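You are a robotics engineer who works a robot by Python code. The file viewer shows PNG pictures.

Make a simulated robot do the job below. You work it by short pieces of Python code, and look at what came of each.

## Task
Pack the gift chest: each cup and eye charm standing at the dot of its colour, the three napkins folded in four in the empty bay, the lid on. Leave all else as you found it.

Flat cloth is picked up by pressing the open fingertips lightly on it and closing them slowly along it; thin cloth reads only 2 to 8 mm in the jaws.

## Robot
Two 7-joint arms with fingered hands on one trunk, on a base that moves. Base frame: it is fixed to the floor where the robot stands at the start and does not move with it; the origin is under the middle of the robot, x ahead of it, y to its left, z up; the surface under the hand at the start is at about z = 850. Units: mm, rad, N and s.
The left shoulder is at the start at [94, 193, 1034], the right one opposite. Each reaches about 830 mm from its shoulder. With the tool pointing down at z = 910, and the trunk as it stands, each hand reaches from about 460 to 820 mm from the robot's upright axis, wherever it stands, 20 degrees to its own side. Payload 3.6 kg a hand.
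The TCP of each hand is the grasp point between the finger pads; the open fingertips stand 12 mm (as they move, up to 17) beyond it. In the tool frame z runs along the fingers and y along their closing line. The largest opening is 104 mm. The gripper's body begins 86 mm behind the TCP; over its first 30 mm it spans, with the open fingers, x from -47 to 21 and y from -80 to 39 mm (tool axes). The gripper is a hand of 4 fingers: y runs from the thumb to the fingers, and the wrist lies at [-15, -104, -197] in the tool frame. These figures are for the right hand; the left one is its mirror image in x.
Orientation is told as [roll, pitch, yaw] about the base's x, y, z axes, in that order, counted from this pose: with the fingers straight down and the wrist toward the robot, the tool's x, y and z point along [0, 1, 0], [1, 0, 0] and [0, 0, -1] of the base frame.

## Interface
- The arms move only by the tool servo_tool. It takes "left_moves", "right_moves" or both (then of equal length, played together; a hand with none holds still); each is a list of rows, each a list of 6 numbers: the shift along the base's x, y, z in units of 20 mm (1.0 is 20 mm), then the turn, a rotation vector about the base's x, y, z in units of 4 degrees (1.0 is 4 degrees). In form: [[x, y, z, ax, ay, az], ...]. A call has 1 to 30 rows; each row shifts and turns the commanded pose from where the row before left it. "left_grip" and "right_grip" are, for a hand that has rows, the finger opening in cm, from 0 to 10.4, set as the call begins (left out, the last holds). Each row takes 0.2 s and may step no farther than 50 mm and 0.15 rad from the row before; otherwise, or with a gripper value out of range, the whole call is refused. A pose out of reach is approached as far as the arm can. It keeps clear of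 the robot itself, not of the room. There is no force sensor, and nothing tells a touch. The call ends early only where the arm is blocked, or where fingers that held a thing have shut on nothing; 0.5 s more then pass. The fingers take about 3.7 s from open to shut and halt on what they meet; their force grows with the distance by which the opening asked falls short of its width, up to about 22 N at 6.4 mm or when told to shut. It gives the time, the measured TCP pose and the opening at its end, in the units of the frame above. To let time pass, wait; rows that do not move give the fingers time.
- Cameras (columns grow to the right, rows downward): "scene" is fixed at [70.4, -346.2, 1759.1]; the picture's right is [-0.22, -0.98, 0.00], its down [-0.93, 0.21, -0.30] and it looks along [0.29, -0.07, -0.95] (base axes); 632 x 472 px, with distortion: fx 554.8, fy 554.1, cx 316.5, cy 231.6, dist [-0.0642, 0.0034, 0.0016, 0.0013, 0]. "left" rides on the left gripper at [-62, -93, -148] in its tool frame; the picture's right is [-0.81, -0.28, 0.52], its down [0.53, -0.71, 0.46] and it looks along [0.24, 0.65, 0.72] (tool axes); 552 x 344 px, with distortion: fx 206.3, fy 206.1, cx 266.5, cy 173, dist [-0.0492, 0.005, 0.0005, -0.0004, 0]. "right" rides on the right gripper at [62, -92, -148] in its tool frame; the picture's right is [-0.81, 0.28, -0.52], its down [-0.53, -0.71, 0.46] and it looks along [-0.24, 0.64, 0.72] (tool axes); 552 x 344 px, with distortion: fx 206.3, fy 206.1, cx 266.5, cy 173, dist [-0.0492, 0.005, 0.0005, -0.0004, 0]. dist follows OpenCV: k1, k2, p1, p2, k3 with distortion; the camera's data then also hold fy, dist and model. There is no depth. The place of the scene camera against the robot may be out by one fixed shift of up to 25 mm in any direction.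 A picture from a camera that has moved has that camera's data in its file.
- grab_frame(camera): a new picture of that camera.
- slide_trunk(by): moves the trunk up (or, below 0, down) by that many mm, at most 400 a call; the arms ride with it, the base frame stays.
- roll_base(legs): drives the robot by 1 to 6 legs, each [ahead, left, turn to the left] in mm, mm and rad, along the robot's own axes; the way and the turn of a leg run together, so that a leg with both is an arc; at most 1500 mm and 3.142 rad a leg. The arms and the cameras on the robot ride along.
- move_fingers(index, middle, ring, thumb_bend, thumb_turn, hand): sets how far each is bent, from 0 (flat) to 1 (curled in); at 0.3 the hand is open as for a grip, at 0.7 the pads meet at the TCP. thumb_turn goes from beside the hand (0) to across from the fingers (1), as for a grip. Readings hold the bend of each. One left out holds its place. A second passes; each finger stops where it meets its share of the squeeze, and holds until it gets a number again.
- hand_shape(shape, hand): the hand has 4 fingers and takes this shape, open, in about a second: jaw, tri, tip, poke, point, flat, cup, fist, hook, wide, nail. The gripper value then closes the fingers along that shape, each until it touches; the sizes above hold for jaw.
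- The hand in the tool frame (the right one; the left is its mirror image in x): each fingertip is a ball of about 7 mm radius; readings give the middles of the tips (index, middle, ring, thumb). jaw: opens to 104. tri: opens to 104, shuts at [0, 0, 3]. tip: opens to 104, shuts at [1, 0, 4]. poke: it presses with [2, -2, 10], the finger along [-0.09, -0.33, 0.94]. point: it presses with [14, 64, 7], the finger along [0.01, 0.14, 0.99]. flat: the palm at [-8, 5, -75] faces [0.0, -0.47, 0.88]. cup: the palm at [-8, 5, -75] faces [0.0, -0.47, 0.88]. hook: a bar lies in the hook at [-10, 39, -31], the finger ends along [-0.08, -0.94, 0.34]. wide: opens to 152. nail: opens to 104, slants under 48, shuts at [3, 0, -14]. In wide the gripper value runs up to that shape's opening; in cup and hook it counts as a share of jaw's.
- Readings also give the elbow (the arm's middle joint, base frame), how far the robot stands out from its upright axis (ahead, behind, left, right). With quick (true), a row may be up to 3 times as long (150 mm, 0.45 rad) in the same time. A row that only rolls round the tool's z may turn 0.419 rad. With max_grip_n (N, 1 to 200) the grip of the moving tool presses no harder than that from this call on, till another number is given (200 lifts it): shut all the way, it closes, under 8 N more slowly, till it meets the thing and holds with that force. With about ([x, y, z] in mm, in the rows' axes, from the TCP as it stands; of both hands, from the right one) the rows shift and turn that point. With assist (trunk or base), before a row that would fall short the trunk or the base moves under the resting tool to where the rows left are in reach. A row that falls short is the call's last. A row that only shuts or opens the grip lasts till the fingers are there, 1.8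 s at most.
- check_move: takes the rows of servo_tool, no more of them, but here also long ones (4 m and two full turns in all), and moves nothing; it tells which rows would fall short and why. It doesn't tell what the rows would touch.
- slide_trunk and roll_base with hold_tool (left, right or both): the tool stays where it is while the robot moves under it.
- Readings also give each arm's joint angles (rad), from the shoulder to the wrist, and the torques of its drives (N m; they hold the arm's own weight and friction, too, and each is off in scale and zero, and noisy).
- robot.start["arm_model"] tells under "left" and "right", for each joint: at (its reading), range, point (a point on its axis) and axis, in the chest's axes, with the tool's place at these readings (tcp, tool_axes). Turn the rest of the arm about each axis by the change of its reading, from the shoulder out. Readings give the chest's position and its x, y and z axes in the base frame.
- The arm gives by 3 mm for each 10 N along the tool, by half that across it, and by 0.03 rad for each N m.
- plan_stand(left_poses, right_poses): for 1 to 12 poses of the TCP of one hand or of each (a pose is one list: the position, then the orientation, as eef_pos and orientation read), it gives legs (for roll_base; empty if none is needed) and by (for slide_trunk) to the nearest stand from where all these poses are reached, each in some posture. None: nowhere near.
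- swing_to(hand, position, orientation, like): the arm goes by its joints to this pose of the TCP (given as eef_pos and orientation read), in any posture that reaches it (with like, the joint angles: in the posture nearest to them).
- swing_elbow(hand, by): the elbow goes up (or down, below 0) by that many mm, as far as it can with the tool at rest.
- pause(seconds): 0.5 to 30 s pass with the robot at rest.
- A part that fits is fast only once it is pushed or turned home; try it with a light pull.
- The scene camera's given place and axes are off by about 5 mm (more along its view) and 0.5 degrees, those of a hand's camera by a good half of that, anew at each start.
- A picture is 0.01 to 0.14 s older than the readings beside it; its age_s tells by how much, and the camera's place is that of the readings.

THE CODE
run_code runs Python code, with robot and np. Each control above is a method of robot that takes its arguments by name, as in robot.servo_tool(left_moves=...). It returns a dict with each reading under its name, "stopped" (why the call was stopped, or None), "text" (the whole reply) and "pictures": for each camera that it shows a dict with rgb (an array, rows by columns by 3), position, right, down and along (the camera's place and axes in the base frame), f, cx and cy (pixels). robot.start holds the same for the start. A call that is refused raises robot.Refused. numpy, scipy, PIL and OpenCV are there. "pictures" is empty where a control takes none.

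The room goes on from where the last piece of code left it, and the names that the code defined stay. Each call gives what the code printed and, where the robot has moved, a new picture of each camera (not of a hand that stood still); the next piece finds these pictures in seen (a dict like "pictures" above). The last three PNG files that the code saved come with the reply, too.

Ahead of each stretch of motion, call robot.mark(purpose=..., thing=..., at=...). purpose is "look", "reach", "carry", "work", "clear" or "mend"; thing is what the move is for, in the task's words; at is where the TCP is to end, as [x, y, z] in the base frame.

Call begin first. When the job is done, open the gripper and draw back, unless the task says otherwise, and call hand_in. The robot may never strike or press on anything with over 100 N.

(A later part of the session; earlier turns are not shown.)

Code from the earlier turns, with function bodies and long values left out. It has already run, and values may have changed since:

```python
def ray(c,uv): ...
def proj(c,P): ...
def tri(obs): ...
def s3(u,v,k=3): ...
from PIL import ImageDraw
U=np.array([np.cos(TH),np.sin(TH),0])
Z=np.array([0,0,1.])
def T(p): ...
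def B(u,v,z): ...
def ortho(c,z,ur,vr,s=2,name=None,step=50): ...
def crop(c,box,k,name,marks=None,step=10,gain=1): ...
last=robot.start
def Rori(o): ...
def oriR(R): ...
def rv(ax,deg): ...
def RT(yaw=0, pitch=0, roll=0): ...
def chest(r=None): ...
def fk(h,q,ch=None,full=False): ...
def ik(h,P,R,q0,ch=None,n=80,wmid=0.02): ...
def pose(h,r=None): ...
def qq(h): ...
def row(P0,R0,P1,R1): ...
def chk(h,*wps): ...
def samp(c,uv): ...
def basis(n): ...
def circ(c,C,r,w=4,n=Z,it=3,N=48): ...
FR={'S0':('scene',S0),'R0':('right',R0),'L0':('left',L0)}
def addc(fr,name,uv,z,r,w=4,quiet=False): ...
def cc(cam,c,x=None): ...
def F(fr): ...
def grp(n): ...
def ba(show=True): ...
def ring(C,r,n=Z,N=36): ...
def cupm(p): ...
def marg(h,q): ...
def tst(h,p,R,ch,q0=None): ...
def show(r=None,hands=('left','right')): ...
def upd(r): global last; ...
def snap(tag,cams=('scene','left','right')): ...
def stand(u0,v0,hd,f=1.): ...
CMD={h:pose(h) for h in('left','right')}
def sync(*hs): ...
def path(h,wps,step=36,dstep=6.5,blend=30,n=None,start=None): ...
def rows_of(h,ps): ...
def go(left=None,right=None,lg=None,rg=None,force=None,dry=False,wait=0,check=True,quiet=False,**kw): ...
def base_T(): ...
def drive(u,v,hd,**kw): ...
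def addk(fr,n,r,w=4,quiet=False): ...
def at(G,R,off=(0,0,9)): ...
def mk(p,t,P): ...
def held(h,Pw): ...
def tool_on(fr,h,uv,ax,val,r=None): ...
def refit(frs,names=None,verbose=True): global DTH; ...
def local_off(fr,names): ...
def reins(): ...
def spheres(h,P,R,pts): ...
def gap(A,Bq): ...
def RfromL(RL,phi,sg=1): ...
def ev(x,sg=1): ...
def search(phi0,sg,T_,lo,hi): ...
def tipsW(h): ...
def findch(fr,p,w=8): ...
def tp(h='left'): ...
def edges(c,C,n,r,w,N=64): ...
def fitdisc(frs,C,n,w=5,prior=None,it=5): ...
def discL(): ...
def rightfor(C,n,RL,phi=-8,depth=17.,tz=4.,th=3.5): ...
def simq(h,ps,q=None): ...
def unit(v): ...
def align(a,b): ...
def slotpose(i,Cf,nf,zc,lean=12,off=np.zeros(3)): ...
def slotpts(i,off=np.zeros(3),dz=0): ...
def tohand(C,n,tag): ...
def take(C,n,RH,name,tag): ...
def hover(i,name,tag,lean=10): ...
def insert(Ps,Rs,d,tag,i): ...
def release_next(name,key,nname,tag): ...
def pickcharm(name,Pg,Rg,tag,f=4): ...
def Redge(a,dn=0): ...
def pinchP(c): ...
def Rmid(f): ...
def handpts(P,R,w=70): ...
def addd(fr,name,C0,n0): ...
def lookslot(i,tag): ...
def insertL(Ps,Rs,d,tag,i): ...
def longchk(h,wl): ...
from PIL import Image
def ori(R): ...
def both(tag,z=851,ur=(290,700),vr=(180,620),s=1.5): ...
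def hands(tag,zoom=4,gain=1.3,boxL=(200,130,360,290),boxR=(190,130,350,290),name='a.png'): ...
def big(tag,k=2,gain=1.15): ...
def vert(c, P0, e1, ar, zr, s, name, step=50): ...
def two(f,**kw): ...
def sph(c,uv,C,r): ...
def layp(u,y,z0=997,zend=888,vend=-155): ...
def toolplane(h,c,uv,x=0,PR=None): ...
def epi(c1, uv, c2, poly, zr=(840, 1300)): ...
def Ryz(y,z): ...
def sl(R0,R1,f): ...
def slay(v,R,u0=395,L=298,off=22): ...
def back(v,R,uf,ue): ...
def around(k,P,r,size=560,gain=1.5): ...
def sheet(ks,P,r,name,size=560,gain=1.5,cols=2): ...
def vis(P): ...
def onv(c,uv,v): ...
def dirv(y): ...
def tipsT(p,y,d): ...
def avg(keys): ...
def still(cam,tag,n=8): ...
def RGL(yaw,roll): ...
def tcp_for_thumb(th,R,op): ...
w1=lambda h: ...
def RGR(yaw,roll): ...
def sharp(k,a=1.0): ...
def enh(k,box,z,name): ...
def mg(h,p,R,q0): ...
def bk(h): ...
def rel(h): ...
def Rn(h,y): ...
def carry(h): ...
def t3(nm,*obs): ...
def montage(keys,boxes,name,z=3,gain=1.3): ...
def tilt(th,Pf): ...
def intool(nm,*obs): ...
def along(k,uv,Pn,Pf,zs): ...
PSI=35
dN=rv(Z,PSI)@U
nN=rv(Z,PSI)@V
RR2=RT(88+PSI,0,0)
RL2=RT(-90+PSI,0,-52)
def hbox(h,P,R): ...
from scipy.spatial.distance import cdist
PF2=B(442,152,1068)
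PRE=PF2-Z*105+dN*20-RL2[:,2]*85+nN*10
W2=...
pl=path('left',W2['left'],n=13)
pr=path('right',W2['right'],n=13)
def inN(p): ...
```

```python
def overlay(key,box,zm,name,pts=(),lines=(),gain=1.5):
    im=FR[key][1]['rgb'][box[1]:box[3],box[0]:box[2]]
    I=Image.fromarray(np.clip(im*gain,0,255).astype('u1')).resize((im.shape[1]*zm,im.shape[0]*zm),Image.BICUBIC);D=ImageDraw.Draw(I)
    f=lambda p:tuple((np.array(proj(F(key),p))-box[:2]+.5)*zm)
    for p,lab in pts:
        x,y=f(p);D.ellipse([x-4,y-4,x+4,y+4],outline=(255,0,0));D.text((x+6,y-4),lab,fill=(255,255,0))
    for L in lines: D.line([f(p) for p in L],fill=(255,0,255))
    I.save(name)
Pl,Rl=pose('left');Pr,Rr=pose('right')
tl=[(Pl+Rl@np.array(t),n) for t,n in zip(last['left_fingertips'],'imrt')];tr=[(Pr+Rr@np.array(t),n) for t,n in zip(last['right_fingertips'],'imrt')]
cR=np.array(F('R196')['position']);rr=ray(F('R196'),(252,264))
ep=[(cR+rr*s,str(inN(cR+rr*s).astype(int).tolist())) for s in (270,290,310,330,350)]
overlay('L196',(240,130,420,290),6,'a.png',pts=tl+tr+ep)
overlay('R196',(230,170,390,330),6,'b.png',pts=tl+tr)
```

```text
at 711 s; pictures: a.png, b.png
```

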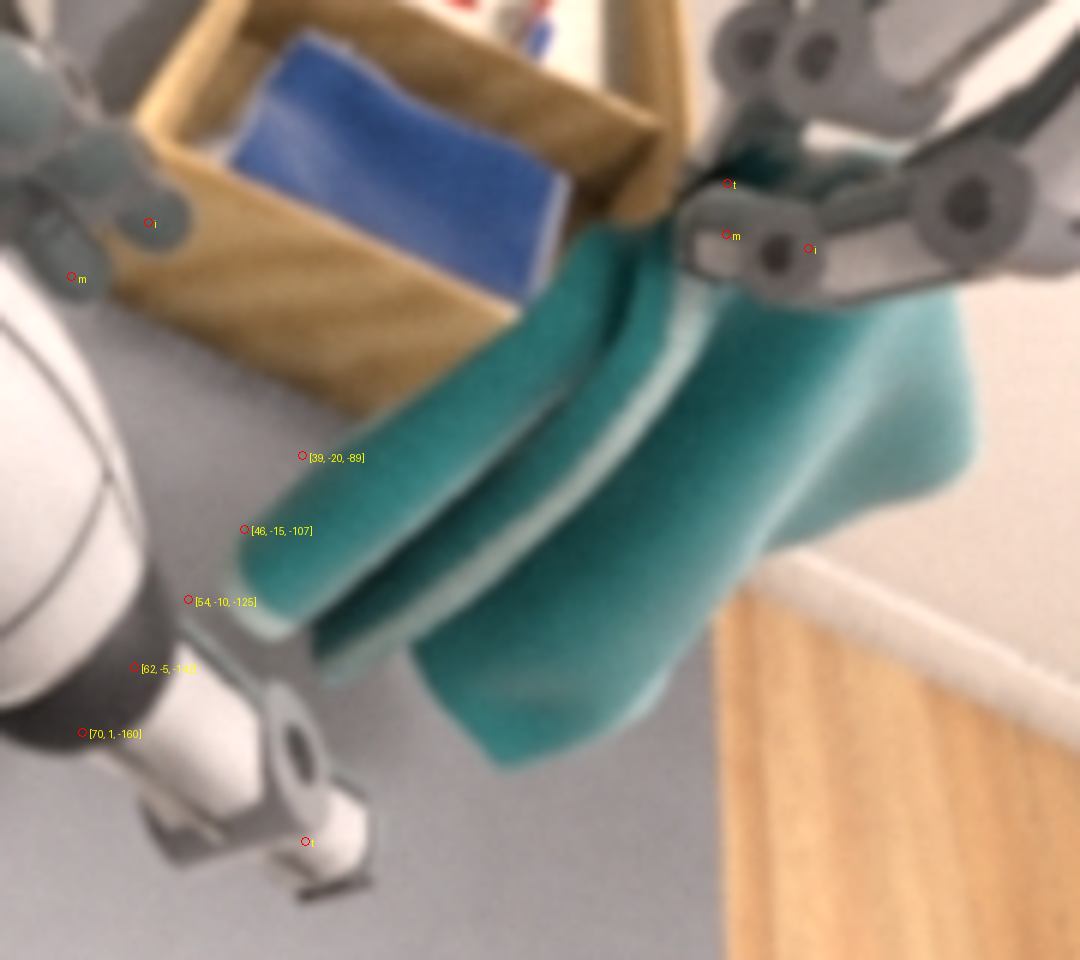

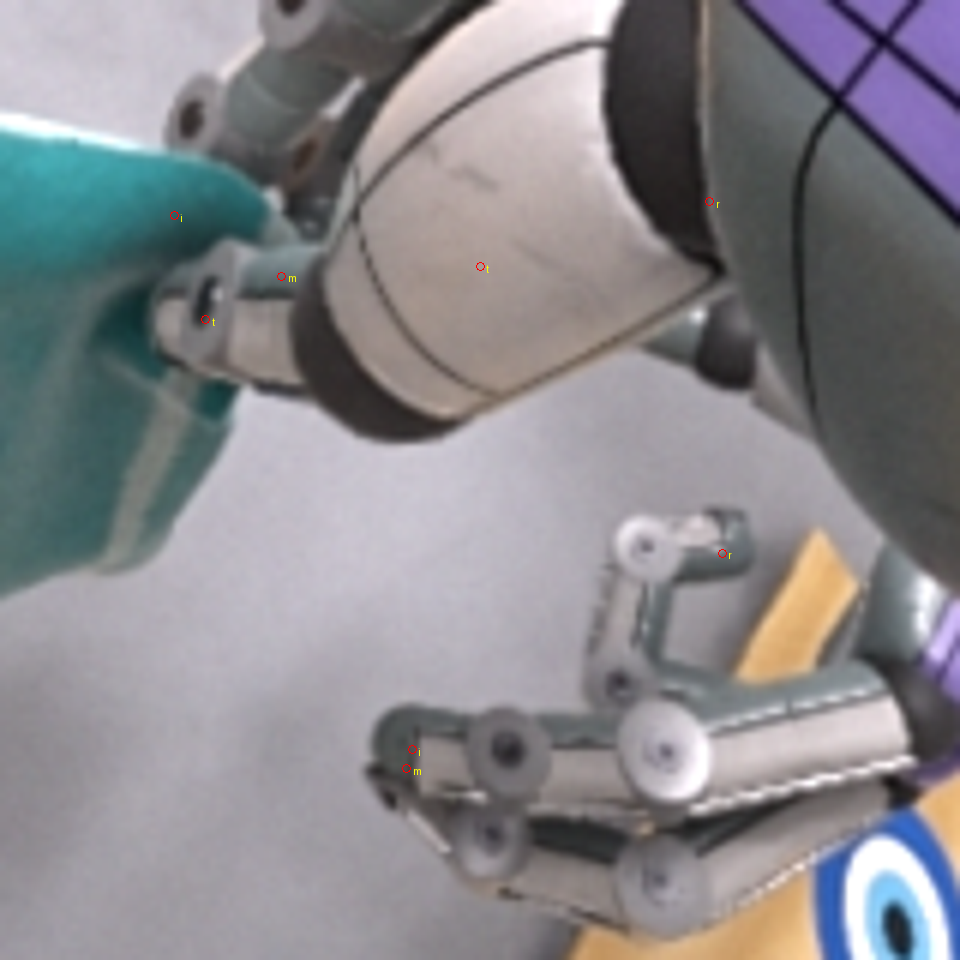

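```python
RL3=RT(-90+PSI,0,-57)
PG=PF2+dN*36+nN*3-Z*97.5
mk('mend','teal napkin',PG)
go(left=[(PG-RL3[:,2]*30,RL3,16),(PG,RL3,10)],lg=50,blend=8,wait=1)
show();snap('197');still('left','197',5);still('right','197',5)
Pl,Rl=pose('left');tl=[(Pl+Rl@np.array(t),n) for t,n in zip(last['left_fingertips'],'imrt')]
overlay('L197',(200,110,400,290),5,'a.png',pts=tl)
overlay('R197',(170,170,350,330),6,'b.png',pts=tl)
```

```text
left T [470.8 175.  971.7] err [ 1.1 -0.1  1.2] [ 0.  -0.1 -0.1] w 50.1 t 713.0
t 713.0 stopped None
left T [470.8 175.  971.7] rpyT [-56.9   0.  -55.1] w 50.1 tri q [1.421, 0.393, -0.766, 0.93, 1.941, -1.553, -0.29] elbT [ 270.5  420.  1067. ]
   bend [0.51, 0.51, 0.95, 0.51, 1.0] tips [[-8.3, 32.2, 3.8], [8.3, 32.7, 4.5], [25.6, -6.1, -55.5], [-0.1, -32.9, 3.3]]
right T [ 442.1  151.5 1068.2] rpyT [  0.2   0.1 122.7] w 0.0 tri q [2.033, 0.332, -1.447, 1.257, 2.164, -1.473, -1.192] elbT [ 318.8 -139.9 1225. ]
   bend [0.7, 0.71, 1.0, 0.69, 1.0] tips [[9.5, 2.8, 4.2], [-10.0, 2.6, 3.0], [-24.9, -4.3, -66.1], [-0.1, -10.5, 3.0]]
at 713 s; pictures: scene, left, a.png, b.png
```

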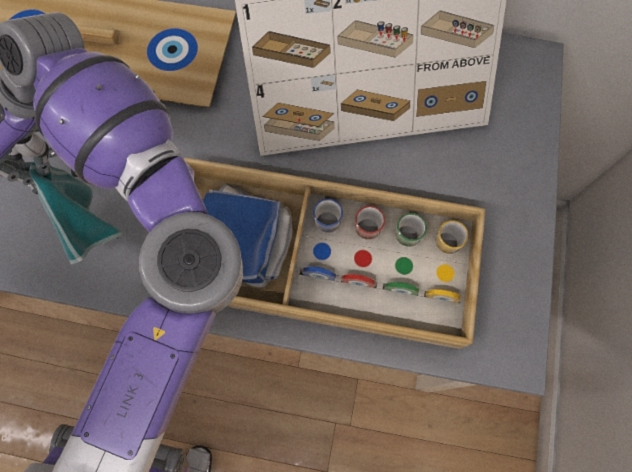

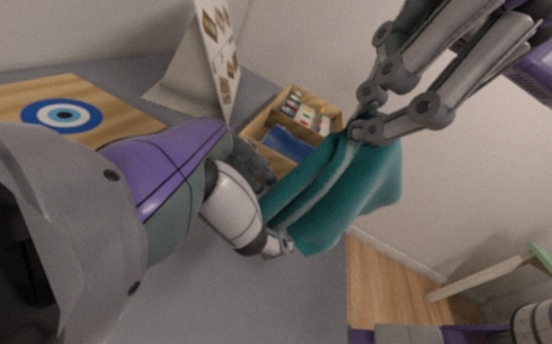

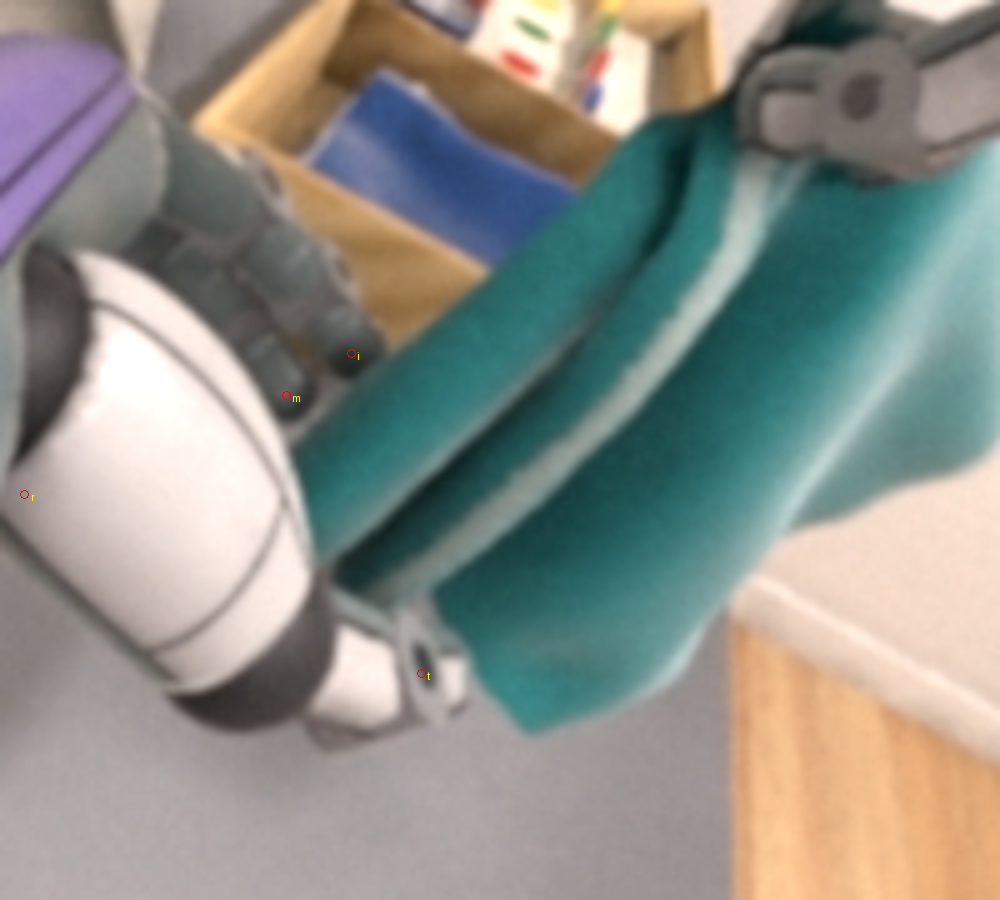

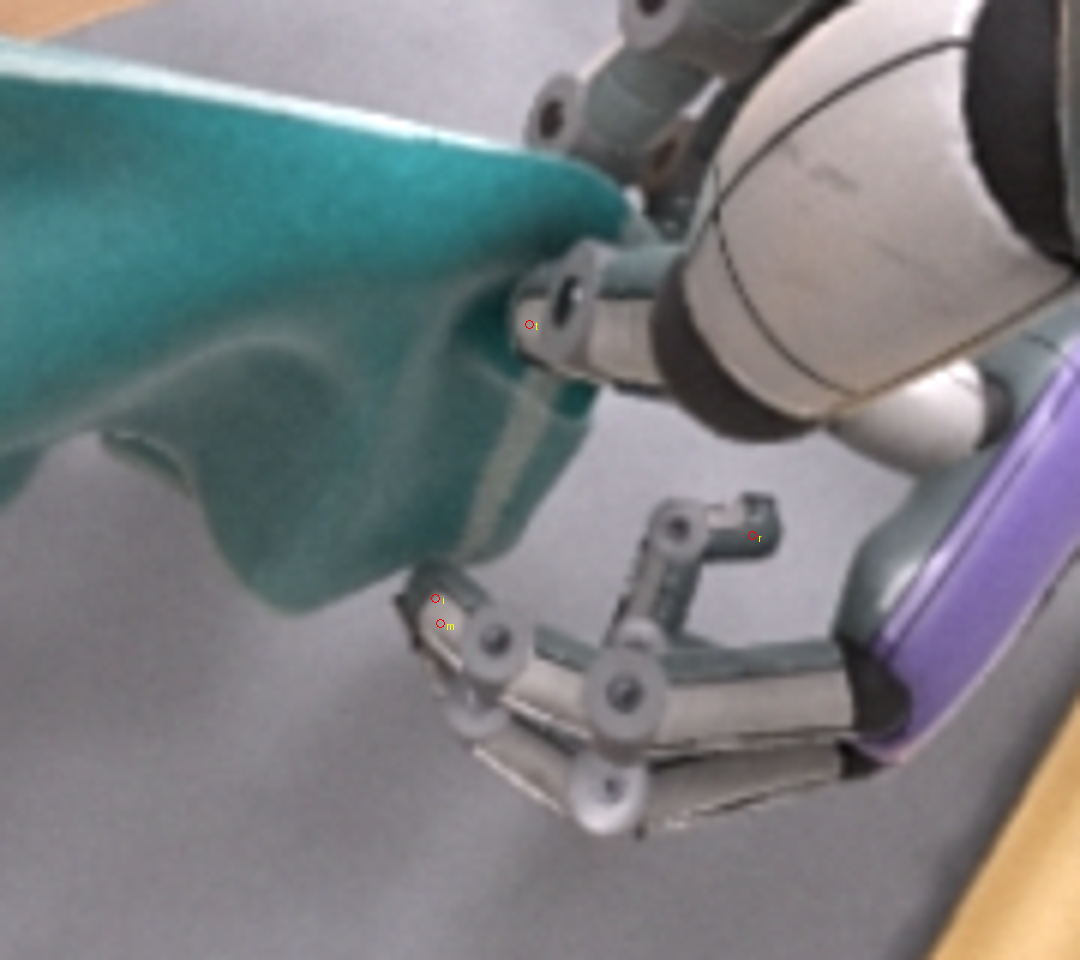

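```python
cL=np.array(F('L196')['position'])
pts=[]
for uv in ((303,237),(325,218)):
    rr=ray(F('L196'),uv)
    for s in np.arange(210,301,15): 
        p=cL+rr*s;pts.append((p,str((Rl.T@(p-Pl)).round().astype(int).tolist())))
overlay('L197',(245,160,345,260),10,'a.png',pts=pts)
```

```text
at 713 s; pictures: a.png
```

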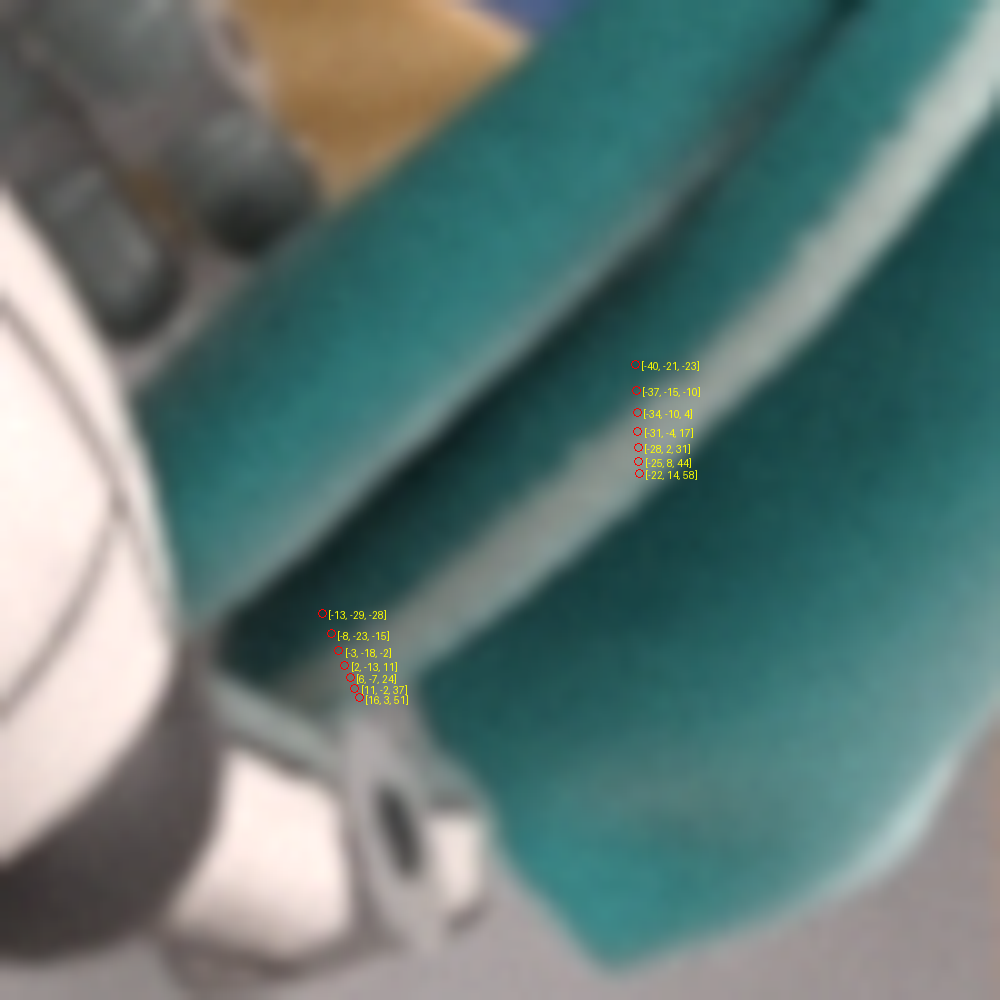

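```python
Pr,Rr=pose('right');pin=Pr+Rr@np.array([0,-3,3.5])
for nm,uv in(('left end',(294,242.5)),('right end',(282,234))):
    rr=ray(F('L196'),uv)
    for s in np.arange(210,291,10):
        p=cL+rr*s;print(nm,s,'dnz',inN(p),'tool',(Rl.T@(p-Pl)).round(),'len',round(np.linalg.norm(p-pin)))
pts=[]
for uv in ((300,225.5),(320,209),(290,208),(305,197)):
    rr=ray(F('L196'),uv)
    for s in np.arange(210,281,15): 
        p=cL+rr*s;pts.append((p,str((Rl.T@(p-Pl)).round().astype(int).tolist())))
overlay('L197',(245,150,345,250),10,'a.png',pts=pts)
```

```text
left end 210 dnz [ 61.  32. -76.] tool [ -4. -30. -31.] len 102
left end 220 dnz [ 56.  29. -84.] tool [ -0. -27. -23.] len 103
left end 230 dnz [ 51.  25. -92.] tool [  4. -23. -14.] len 106
left end 240 dnz [ 46.  22. -99.] tool [  7. -20.  -6.] len 110
left end 250 dnz [  40.   19. -107.] tool [ 11. -16.   3.] len 114
left end 260 dnz [  35.   15. -115.] tool [ 15. -13.  12.] len 119
left end 270 dnz [  30.   12. -123.] tool [19. -9. 20.] len 124
left end 280 dnz [  25.    8. -131.] tool [22. -6. 29.] len 131
left end 290 dnz [  20.    5. -139.] tool [26. -3. 37.] len 137
right end 210 dnz [ 70.  22. -77.] tool [  2. -20. -39.] len 105
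right end 220 dnz [ 65.  18. -85.] tool [  6. -16. -30.] len 107
right end 230 dnz [ 61.  14. -92.] tool [ 10. -12. -22.] len 109
right end 240 dnz [  56.   10. -100.] tool [ 14.  -8. -14.] len 113
right end 250 dnz [  51.    6. -108.] tool [18. -4. -6.] len 117
right end 260 dnz [  46.    2. -116.] tool [22.  0.  3.] len 122
right end 270 dnz [  42.   -2. -124.] tool [26.  4. 11.] len 128
right end 280 dnz [  37.   -6. -132.] tool [30.  8. 19.] len 134
right end 290 dnz [  32.  -10. -140.] tool [34. 12. 28.] len 140
at 713 s; pictures: a.png
```

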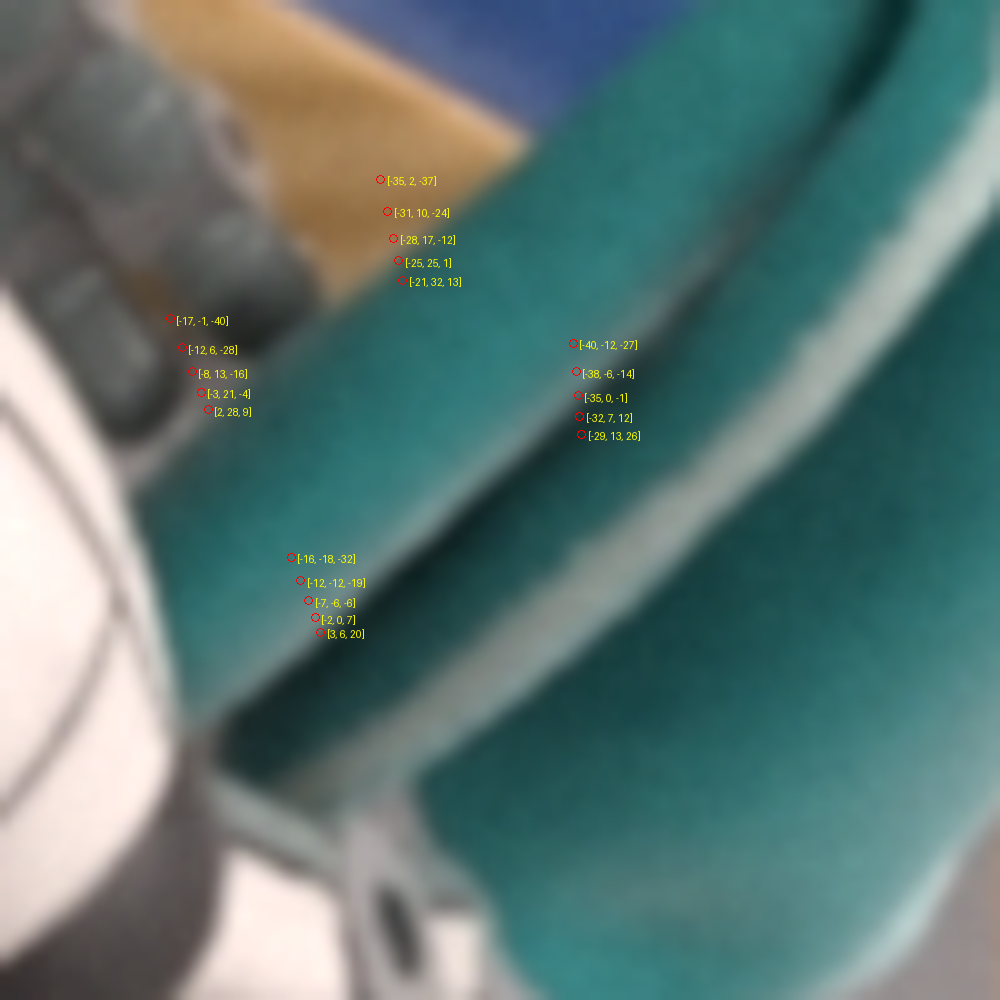

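```python
r=tri([(F('L196'),(324,257.5)),(F('L197'),(306.3,256.8))]);print('apex',inN(r[0]),(Rl.T@(r[0]-Pl)).round(),r[1],np.linalg.norm(r[0]-pin))
r=tri([(F('L196'),(308,238)),(F('L197'),(286.7,229))]);print('valley',inN(r[0]),(Rl.T@(r[0]-Pl)).round(),r[1],np.linalg.norm(r[0]-pin))
r=tri([(F('L196'),(401.5,206)),(F('L197'),(402,203))]);print('near',inN(r[0]),(Rl.T@(r[0]-Pl)).round(),r[1],np.linalg.norm(r[0]-pin))
crop(FR['L197'][1],(245,170,355,275),9,'a.png',gain=2.0)
crop(FR['S196'][1],(10,140,140,275),7,'b.png',gain=1.9)
```

```text
apex [ -43.   21. -170.] [ 18. -19. 107.] [0.5, 0.6] 173.29728312187103
valley [  11.   10. -118.] [ 4. -8. 34.] [0.3, 0.4] 116.15462714206306
near [-145.    3.  -76.] [-116.   -0.  141.] [2.7, 3.1] 161.53307905555008
at 713 s; pictures: a.png, b.png
```

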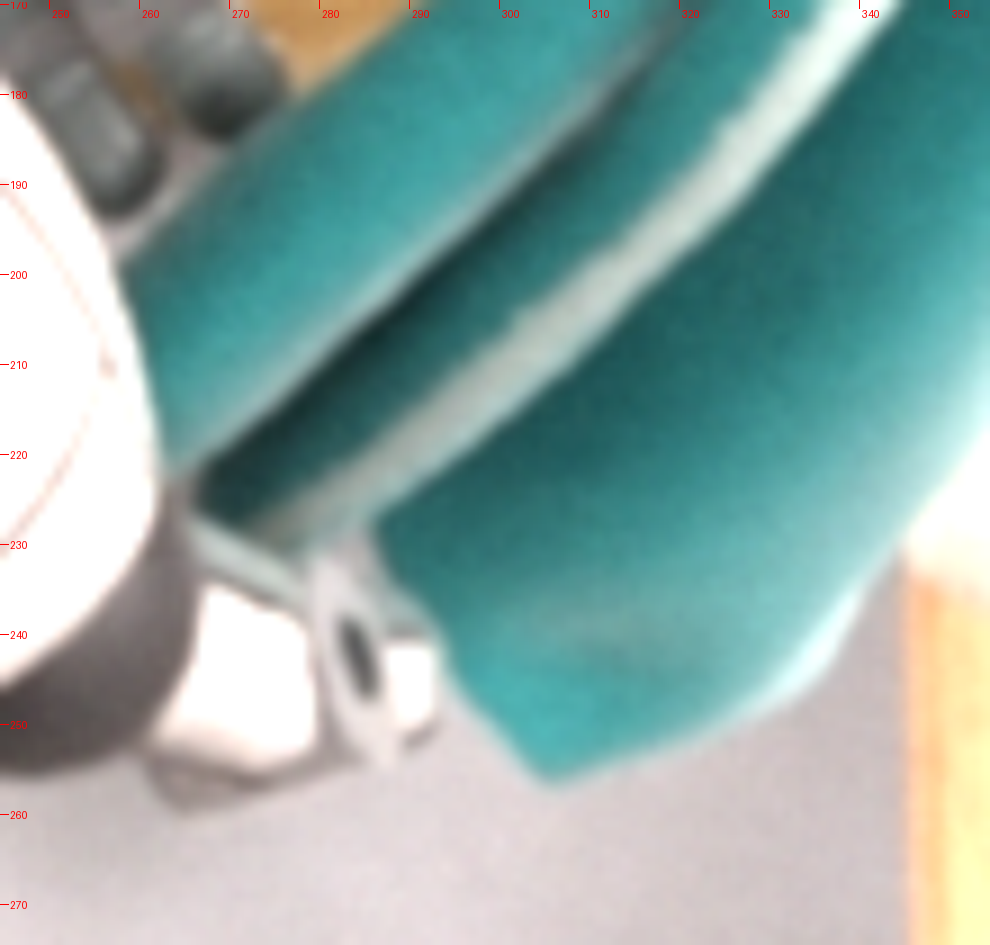

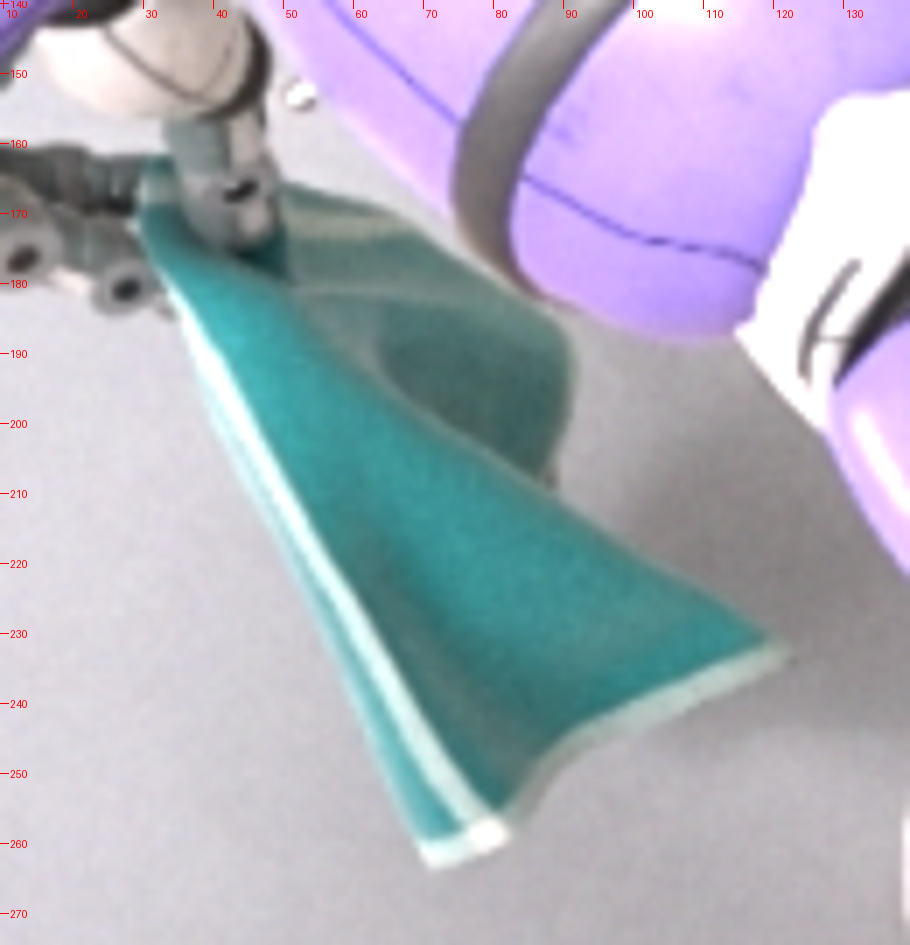

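```python
for suv in ((91,191),(89,186),(91,196)):
    r=tri([(F('R196'),(217,272)),(F('S196'),suv)]);print('right pleat',inN(r[0]),(Rl.T@(r[0]-Pl)).round(),r[1],np.linalg.norm(r[0]-pin))
rr=ray(F('R197'),(217,272));cR=np.array(F('R197')['position'])
for s in range(270,331,10):
    p=cR+rr*s;print(s,inN(p),(Rl.T@(p-Pl)).round(),round(np.linalg.norm(p-pin)))
```

```text
right pleat [  16.  -32. -142.] [27. 35. 42.] [0.3, 0.2] 142.8943198849263
right pleat [   6.  -40. -106.] [-9. 42. 31.] [0.1, 0.1] 108.89105957594087
right pleat [  26.  -24. -176.] [61. 26. 52.] [1.5, 1.3] 175.6517708357886
270 [   6.  -40. -106.] [-8. 42. 31.] 109
280 [   9.  -38. -116.] [ 1. 40. 34.] 118
290 [  11.  -36. -125.] [10. 39. 37.] 127
300 [  14.  -34. -135.] [20. 37. 40.] 136
310 [  17.  -32. -144.] [29. 35. 43.] 145
320 [  20.  -30. -153.] [38. 33. 45.] 154
330 [  22.  -29. -163.] [48. 31. 48.] 163
at 713 s; pictures: none, as the robot has not moved
```

```python
Plc,Rlc=CMD['left']
a=np.radians(25);Rx=np.array([[1,0,0],[0,np.cos(a),np.sin(a)],[0,-np.sin(a),np.cos(a)]])
RL4=Rlc@Rx;print('new z in old tool',(Rlc.T@RL4[:,2]).round(2))
PG2=Plc+RL4[:,2]*16.5+Rlc[:,0]*(-3)
print(inN(PG2),np.linalg.norm(PG2-PF2),'gap',cdist(hbox('left',PG2,RL4),hbox('right',*CMD['right'])).min())
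mk('mend','teal napkin',PG2)
go(left=[(PG2,RL4,6)],lg=54,dstep=5)
snap('198');still('left','198',5);still('right','198',5)
Pl,Rl=pose('left');tl=[(Pl+Rl@np.array(t),n) for t,n in zip(last['left_fingertips'],'imrt')]
overlay('L198',(200,110,400,290),5,'a.png',pts=tl+[(Pl+Rl[:,2]*4,'C')])
overlay('R198',(170,170,350,330),6,'b.png',pts=tl)
```

```text
new z in old tool [-0.   0.4  0.9]
[  22.   -4. -103.] 105.48742722879584 gap 58.91336179104377
left T [463.4 162.  966.2] err [1.2 0.7 1.3] [ 0.3  0.1 -0.1] w 53.6 t 714.7
at 715 s; pictures: scene, left, a.png, b.png
```

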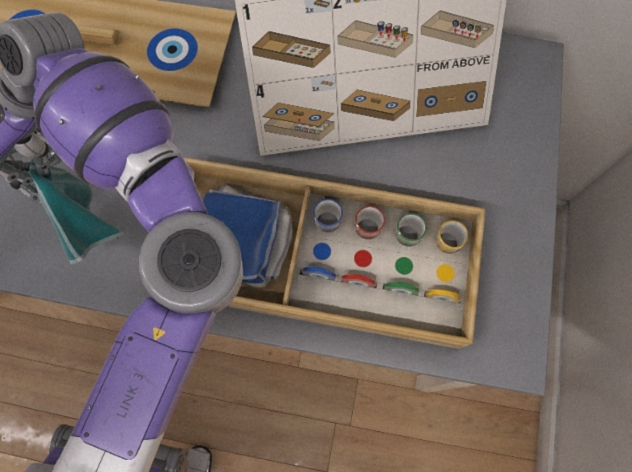

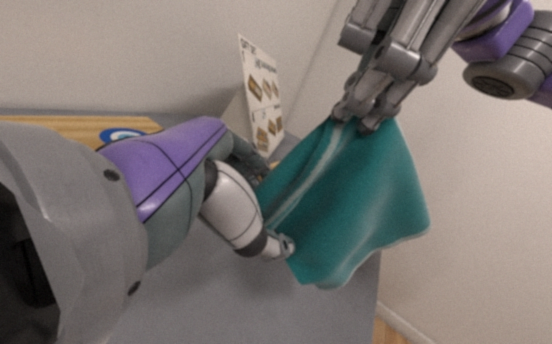

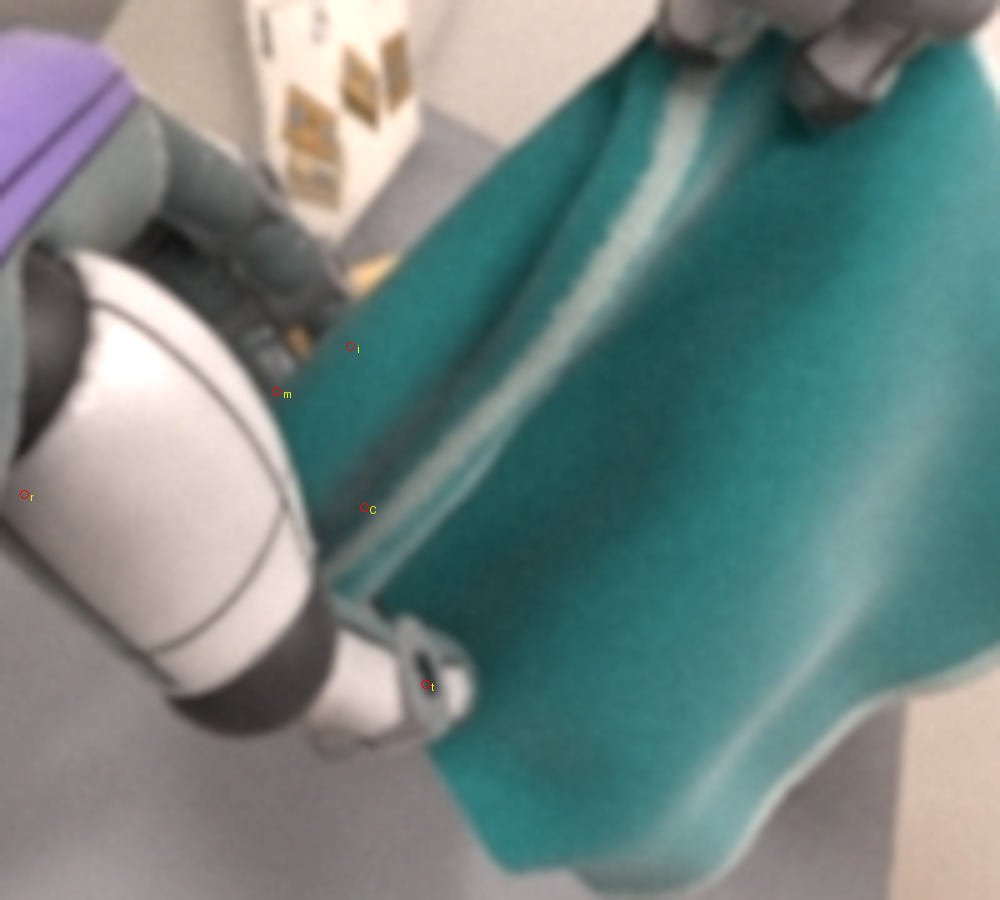

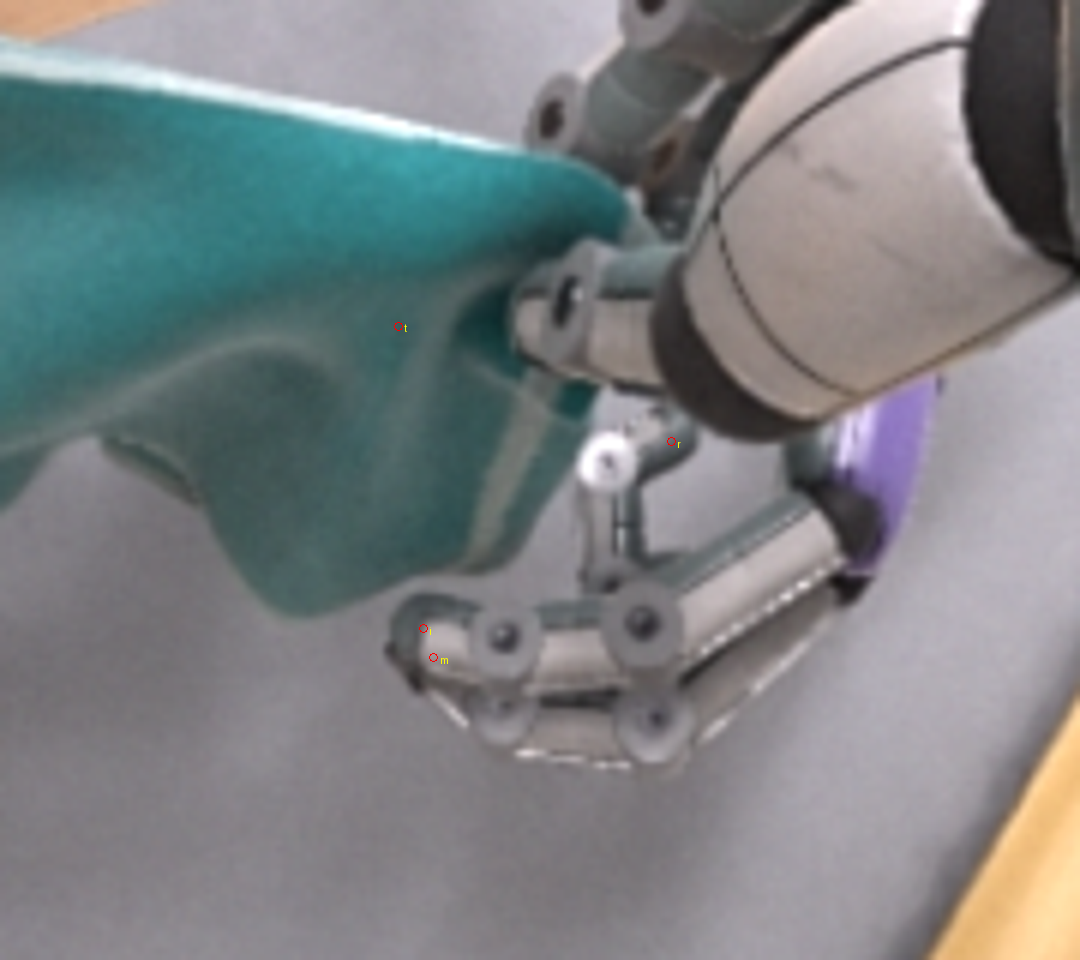

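```python
pts=[]
cL7=np.array(F('L197')['position'])
for uv in ((281,225),(300,210.5)):
    rr=ray(F('L197'),uv)
    for s in np.arange(160,221,10):
        p=cL7+rr*s;pts.append((p,str((Rl.T@(p-Pl)).round().astype(int).tolist())))
overlay('L198',(235,150,335,250),10,'a.png',pts=pts)
```

```text
at 715 s; pictures: a.png
```

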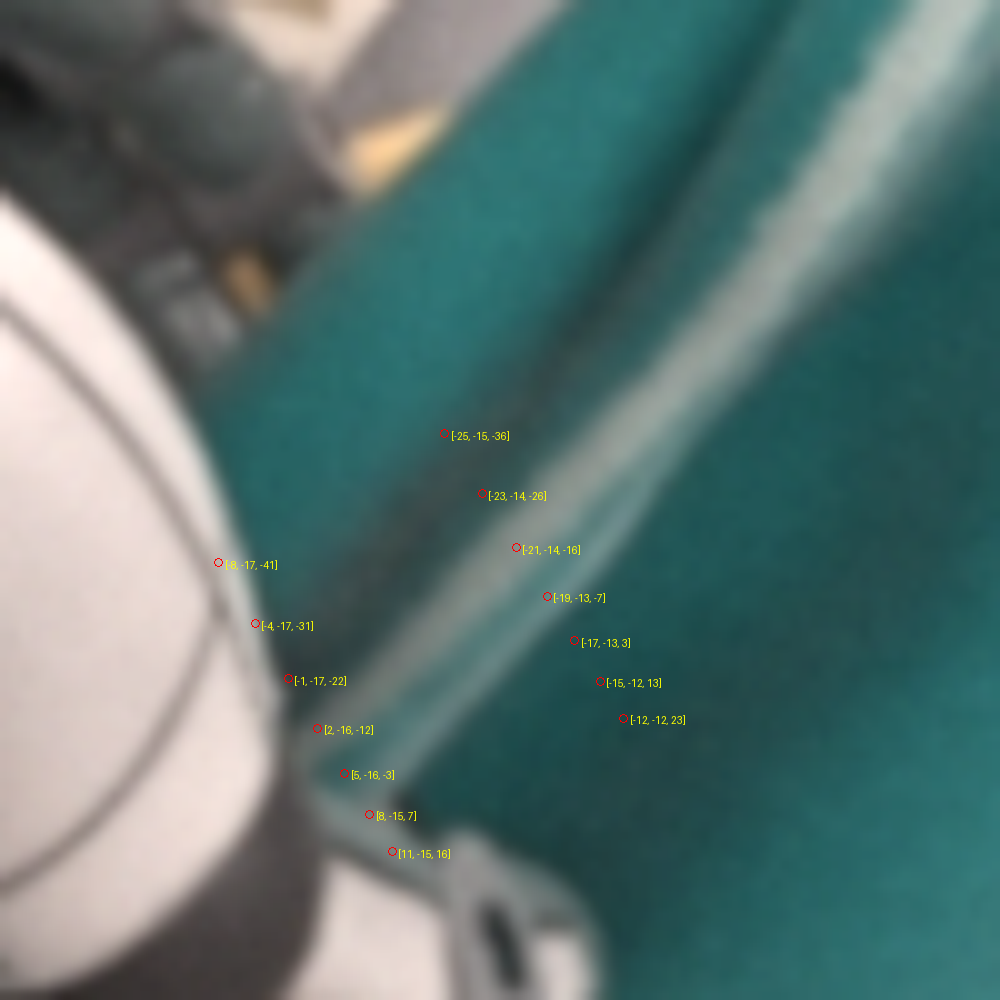

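```python
go(left=[],lg=0,force=18,wait=9)
show();snap('199');still('left','199',5);still('right','199',5)
overlay('L199',(200,100,440,300),4,'a.png')
overlay('R199',(110,160,350,330),4,'b.png')
```

```text
left T [463.2 161.7 965.9] err [1.  0.5 1. ] [ 0.3  0.3 -0.3] w 0.0 t 719.3
t 719.3 stopped None
left T [463.2 161.7 965.9] rpyT [-59.6 -12.9 -33.9] w 0.0 tri q [1.047, 0.56, -0.583, 1.44, 1.932, -1.061, -0.171] elbT [ 188.6  470.6 1003. ]
   bend [0.68, 0.7, 1.0, 0.7, 1.0] tips [[-9.2, 3.3, 4.5], [9.7, 5.4, 5.1], [25.0, -4.2, -66.5], [1.1, -9.5, 4.0]]
right T [ 442.1  151.7 1068.1] rpyT [  0.2   0.1 122.7] w 0.0 tri q [2.033, 0.332, -1.447, 1.257, 2.164, -1.473, -1.192] elbT [ 318.8 -139.9 1225. ]
   bend [0.7, 0.71, 1.0, 0.69, 1.0] tips [[9.5, 2.8, 4.2], [-10.0, 2.6, 3.0], [-24.9, -4.3, -66.1], [-0.1, -10.5, 3.0]]
at 719 s; pictures: scene, left, a.png, b.png
```

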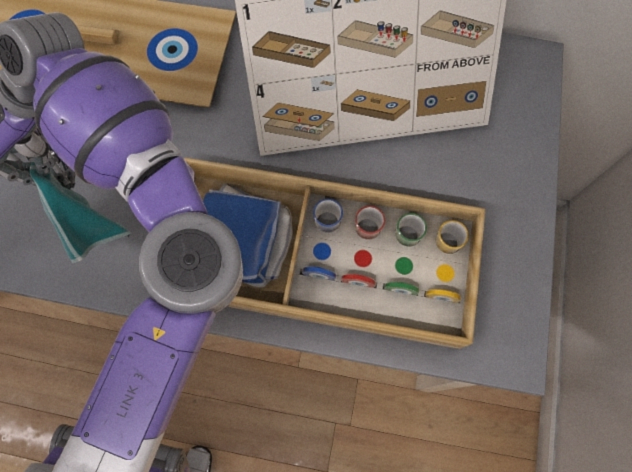

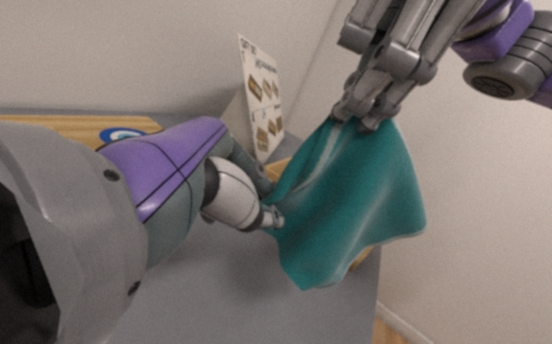

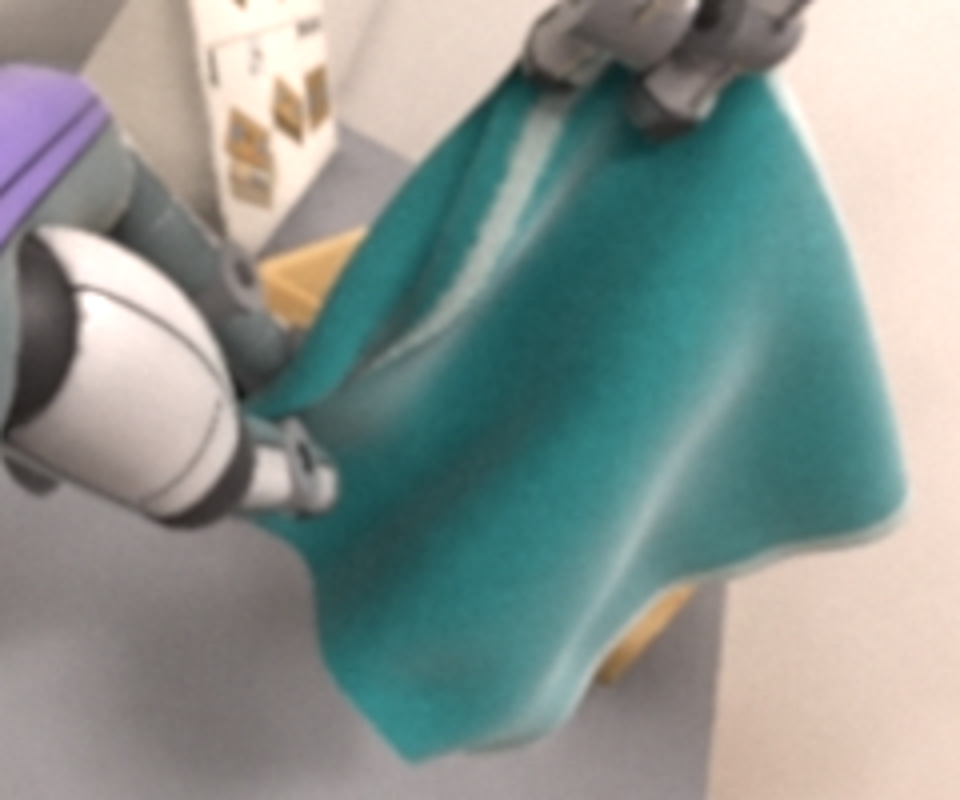

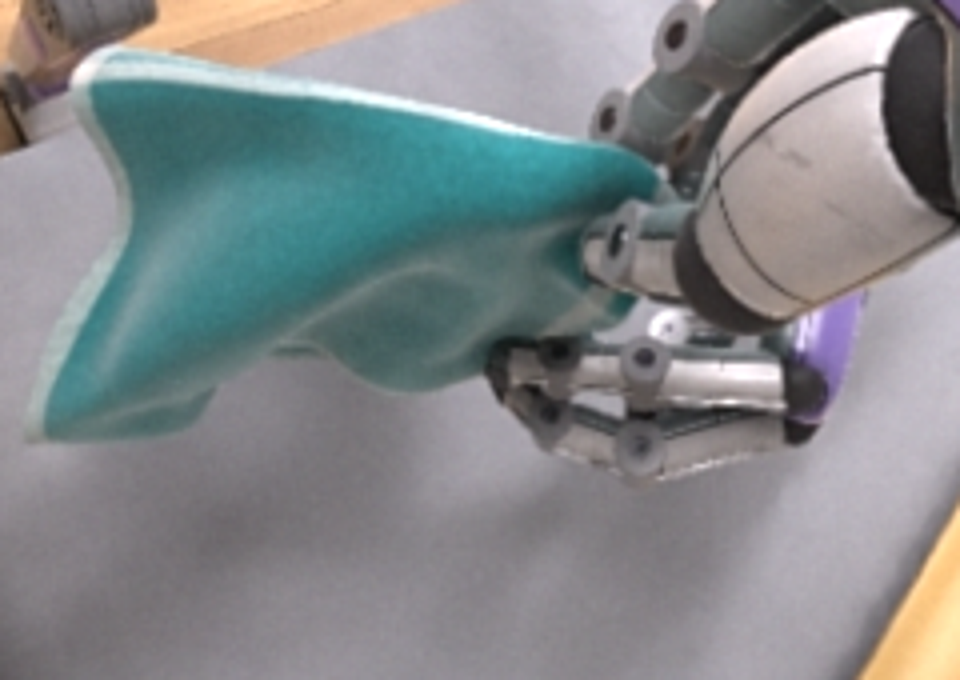

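```python
tipoff=np.array([0,-3,4.])
PLa,RLa=CMD['left'];PRa,RRa=CMD['right']
tL=PLa+RLa@tipoff;tR=PRa+RRa@tipoff;e0=tL-tR;LEN=np.linalg.norm(e0);print(LEN,inN(PF2+e0))
th0=np.degrees(np.arctan2(e0@dN,-e0[2]));n0=e0@nN
RLb=RT(-90,0,14);RRb=RT(88,0,-42);tRb=B(404,110,1022)
def swing(f):
    th=np.radians(th0+(90-th0)*f);d=rv(Z,PSI*(1-f))@U;n=np.cross(Z,d)
    t=tR+(tRb-tR)*np.array([f,f,f**2.5]);nn=n0*(1-f);Lh=np.sqrt((LEN-1.5*min(1,4*f))**2-nn**2)
    tl=t+Lh*(d*np.sin(th)-Z*np.cos(th))+n*nn
    RL=sl(RLa,RLb,f);RR=sl(RRa,RRb,f)
    return {'left':(tl-RL@tipoff,RL),'right':(t-RR@tipoff,RR)}
N=18;v=np.ones(N);v[0]=.5;v[-1]=.4;v[1]=.9;v[-2]=.8;fs=np.cumsum(v)/v.sum()
SW={h:[swing(f)[h] for f in fs] for h in('left','right')}
print('gap',[int(cdist(hbox('left',*a),hbox('right',*b)).min()) for a,b in zip(SW['left'],SW['right'])])
rows={h+'_moves':rows_of(h,SW[h]) for h in SW}
print(robot.check_move(**rows)['text'][:300])
for h in SW:
    s=simq(h,SW[h]);print(h,s[8],s[-1],max(x[1] for x in s),np.abs(np.array(rows[h+'_moves'])).max(0).round(2))
```

```text
103.34251565299218 [  18.    0. -102.]
gap [57, 56, 54, 52, 51, 50, 49, 49, 48, 46, 45, 44, 44, 45, 46, 47, 46, 46]
every row is in reach
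left fingertips at the last pose, as now bent (base frame): [[499.0, -103.0, 1020.0], [515.0, -111.0, 1024.0], [516.0, -102.0, 1097.0], [513.0, -93.0, 1023.0]]
right fingertips at the last pose, as now bent (base frame): [[410.0, -51.0, 1016.0], [423.0, -57.0, 1030.0], [389.0, 
left ([1.38, 0.46, -0.71, 1.35, 1.66, -1.29, -0.51], np.float64(0.0), [258.0, 441.0, 1063.0]) ([1.63, 0.39, -0.98, 1.53, 1.38, -1.32, -0.68], np.float64(0.0), [294.0, 415.0, 1118.0]) 0.0 [0.2 0.3 0.2 0.3 1.1 0.6]
right ([1.88, 0.65, -1.28, 1.93, 1.62, -1.13, -0.71], np.float64(0.0), [280.0, -232.0, 1187.0]) ([1.62, 0.79, -1.28, 2.39, 0.74, -1.08, -0.14], np.float64(0.0), [241.0, -270.0, 1130.0]) 0.0 [0.2 0.1 0.3 0.1 0.6 0.5]
at 719 s; pictures: scene
```

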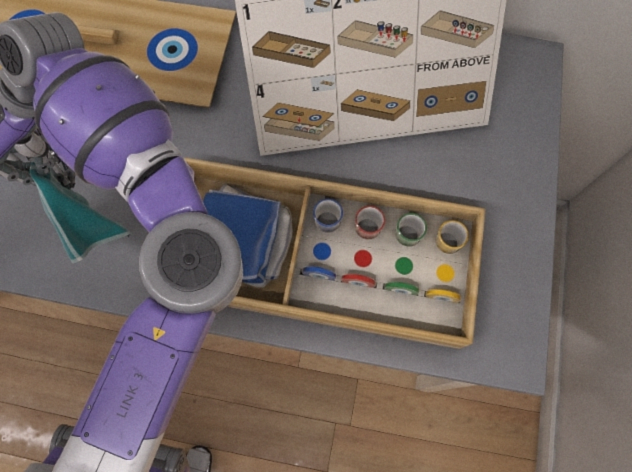

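```python
def layq(vend=-165,zend=906,u=404,z0=1010):
    prof=[(110,1022,42),(60,z0+2,38),(-10,z0,34),(-80,985,30),(-135,945,26),(vend+10,zend+18,24),(vend,zend,24)]
    st=[24,24,18,18,16,14,10];W={'left':[],'right':[]}
    for (v,z,ln),s in zip(prof,st):
        RR=RT(88,0,-ln);RL=RT(-90,0,14-(42-ln)*10/18)
        W['right'].append((B(u,v,z)-RR@tipoff,RR,s));W['left'].append((B(u+LEN-1.5,v,z)-RL@tipoff,RL,s))
    return W
W=layq()
for h in W:
    p=SW[h]+path(h,W[h][1:],start=SW[h][-1],blend=15,n=22)
    s=simq(h,p);print(h,[ (x[0][3],x[0][5],float(x[1])) for x in s[17::3]],s[-1])
print('gap',[int(cdist(hbox('left',*a[:2]),hbox('right',*b[:2])).min()) for a,b in zip(W['left'],W['right'])])
```

```text
left [(1.53, -1.32, 0.0), (1.42, -1.29, 0.0), (1.28, -1.26, 0.0), (1.11, -1.22, 0.0), (0.88, -1.17, 0.0), (0.56, -1.03, 0.0), (0.05, -1.04, 158.2), (0.12, -0.98, 149.1)] ([1.77, -0.38, -1.52, 0.12, 1.9, -0.97, -1.07], np.float64(150.8), [284.0, 176.0, 1149.0])
right [(2.39, -1.08, 0.0), (2.38, -0.96, 0.0), (2.36, -0.86, 0.0), (2.3, -0.79, 0.0), (2.21, -0.75, 0.0), (2.11, -0.73, 0.0), (2.0, -0.74, 0.0), (1.94, -0.73, 0.0)] ([1.2, 1.43, -1.08, 1.93, 1.92, -0.73, -1.48], np.float64(0.0), [75.0, -373.0, 1171.0])
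gap [46, 44, 43, 42, 42, 42, 42]
at 719 s; pictures: none, as the robot has not moved
```

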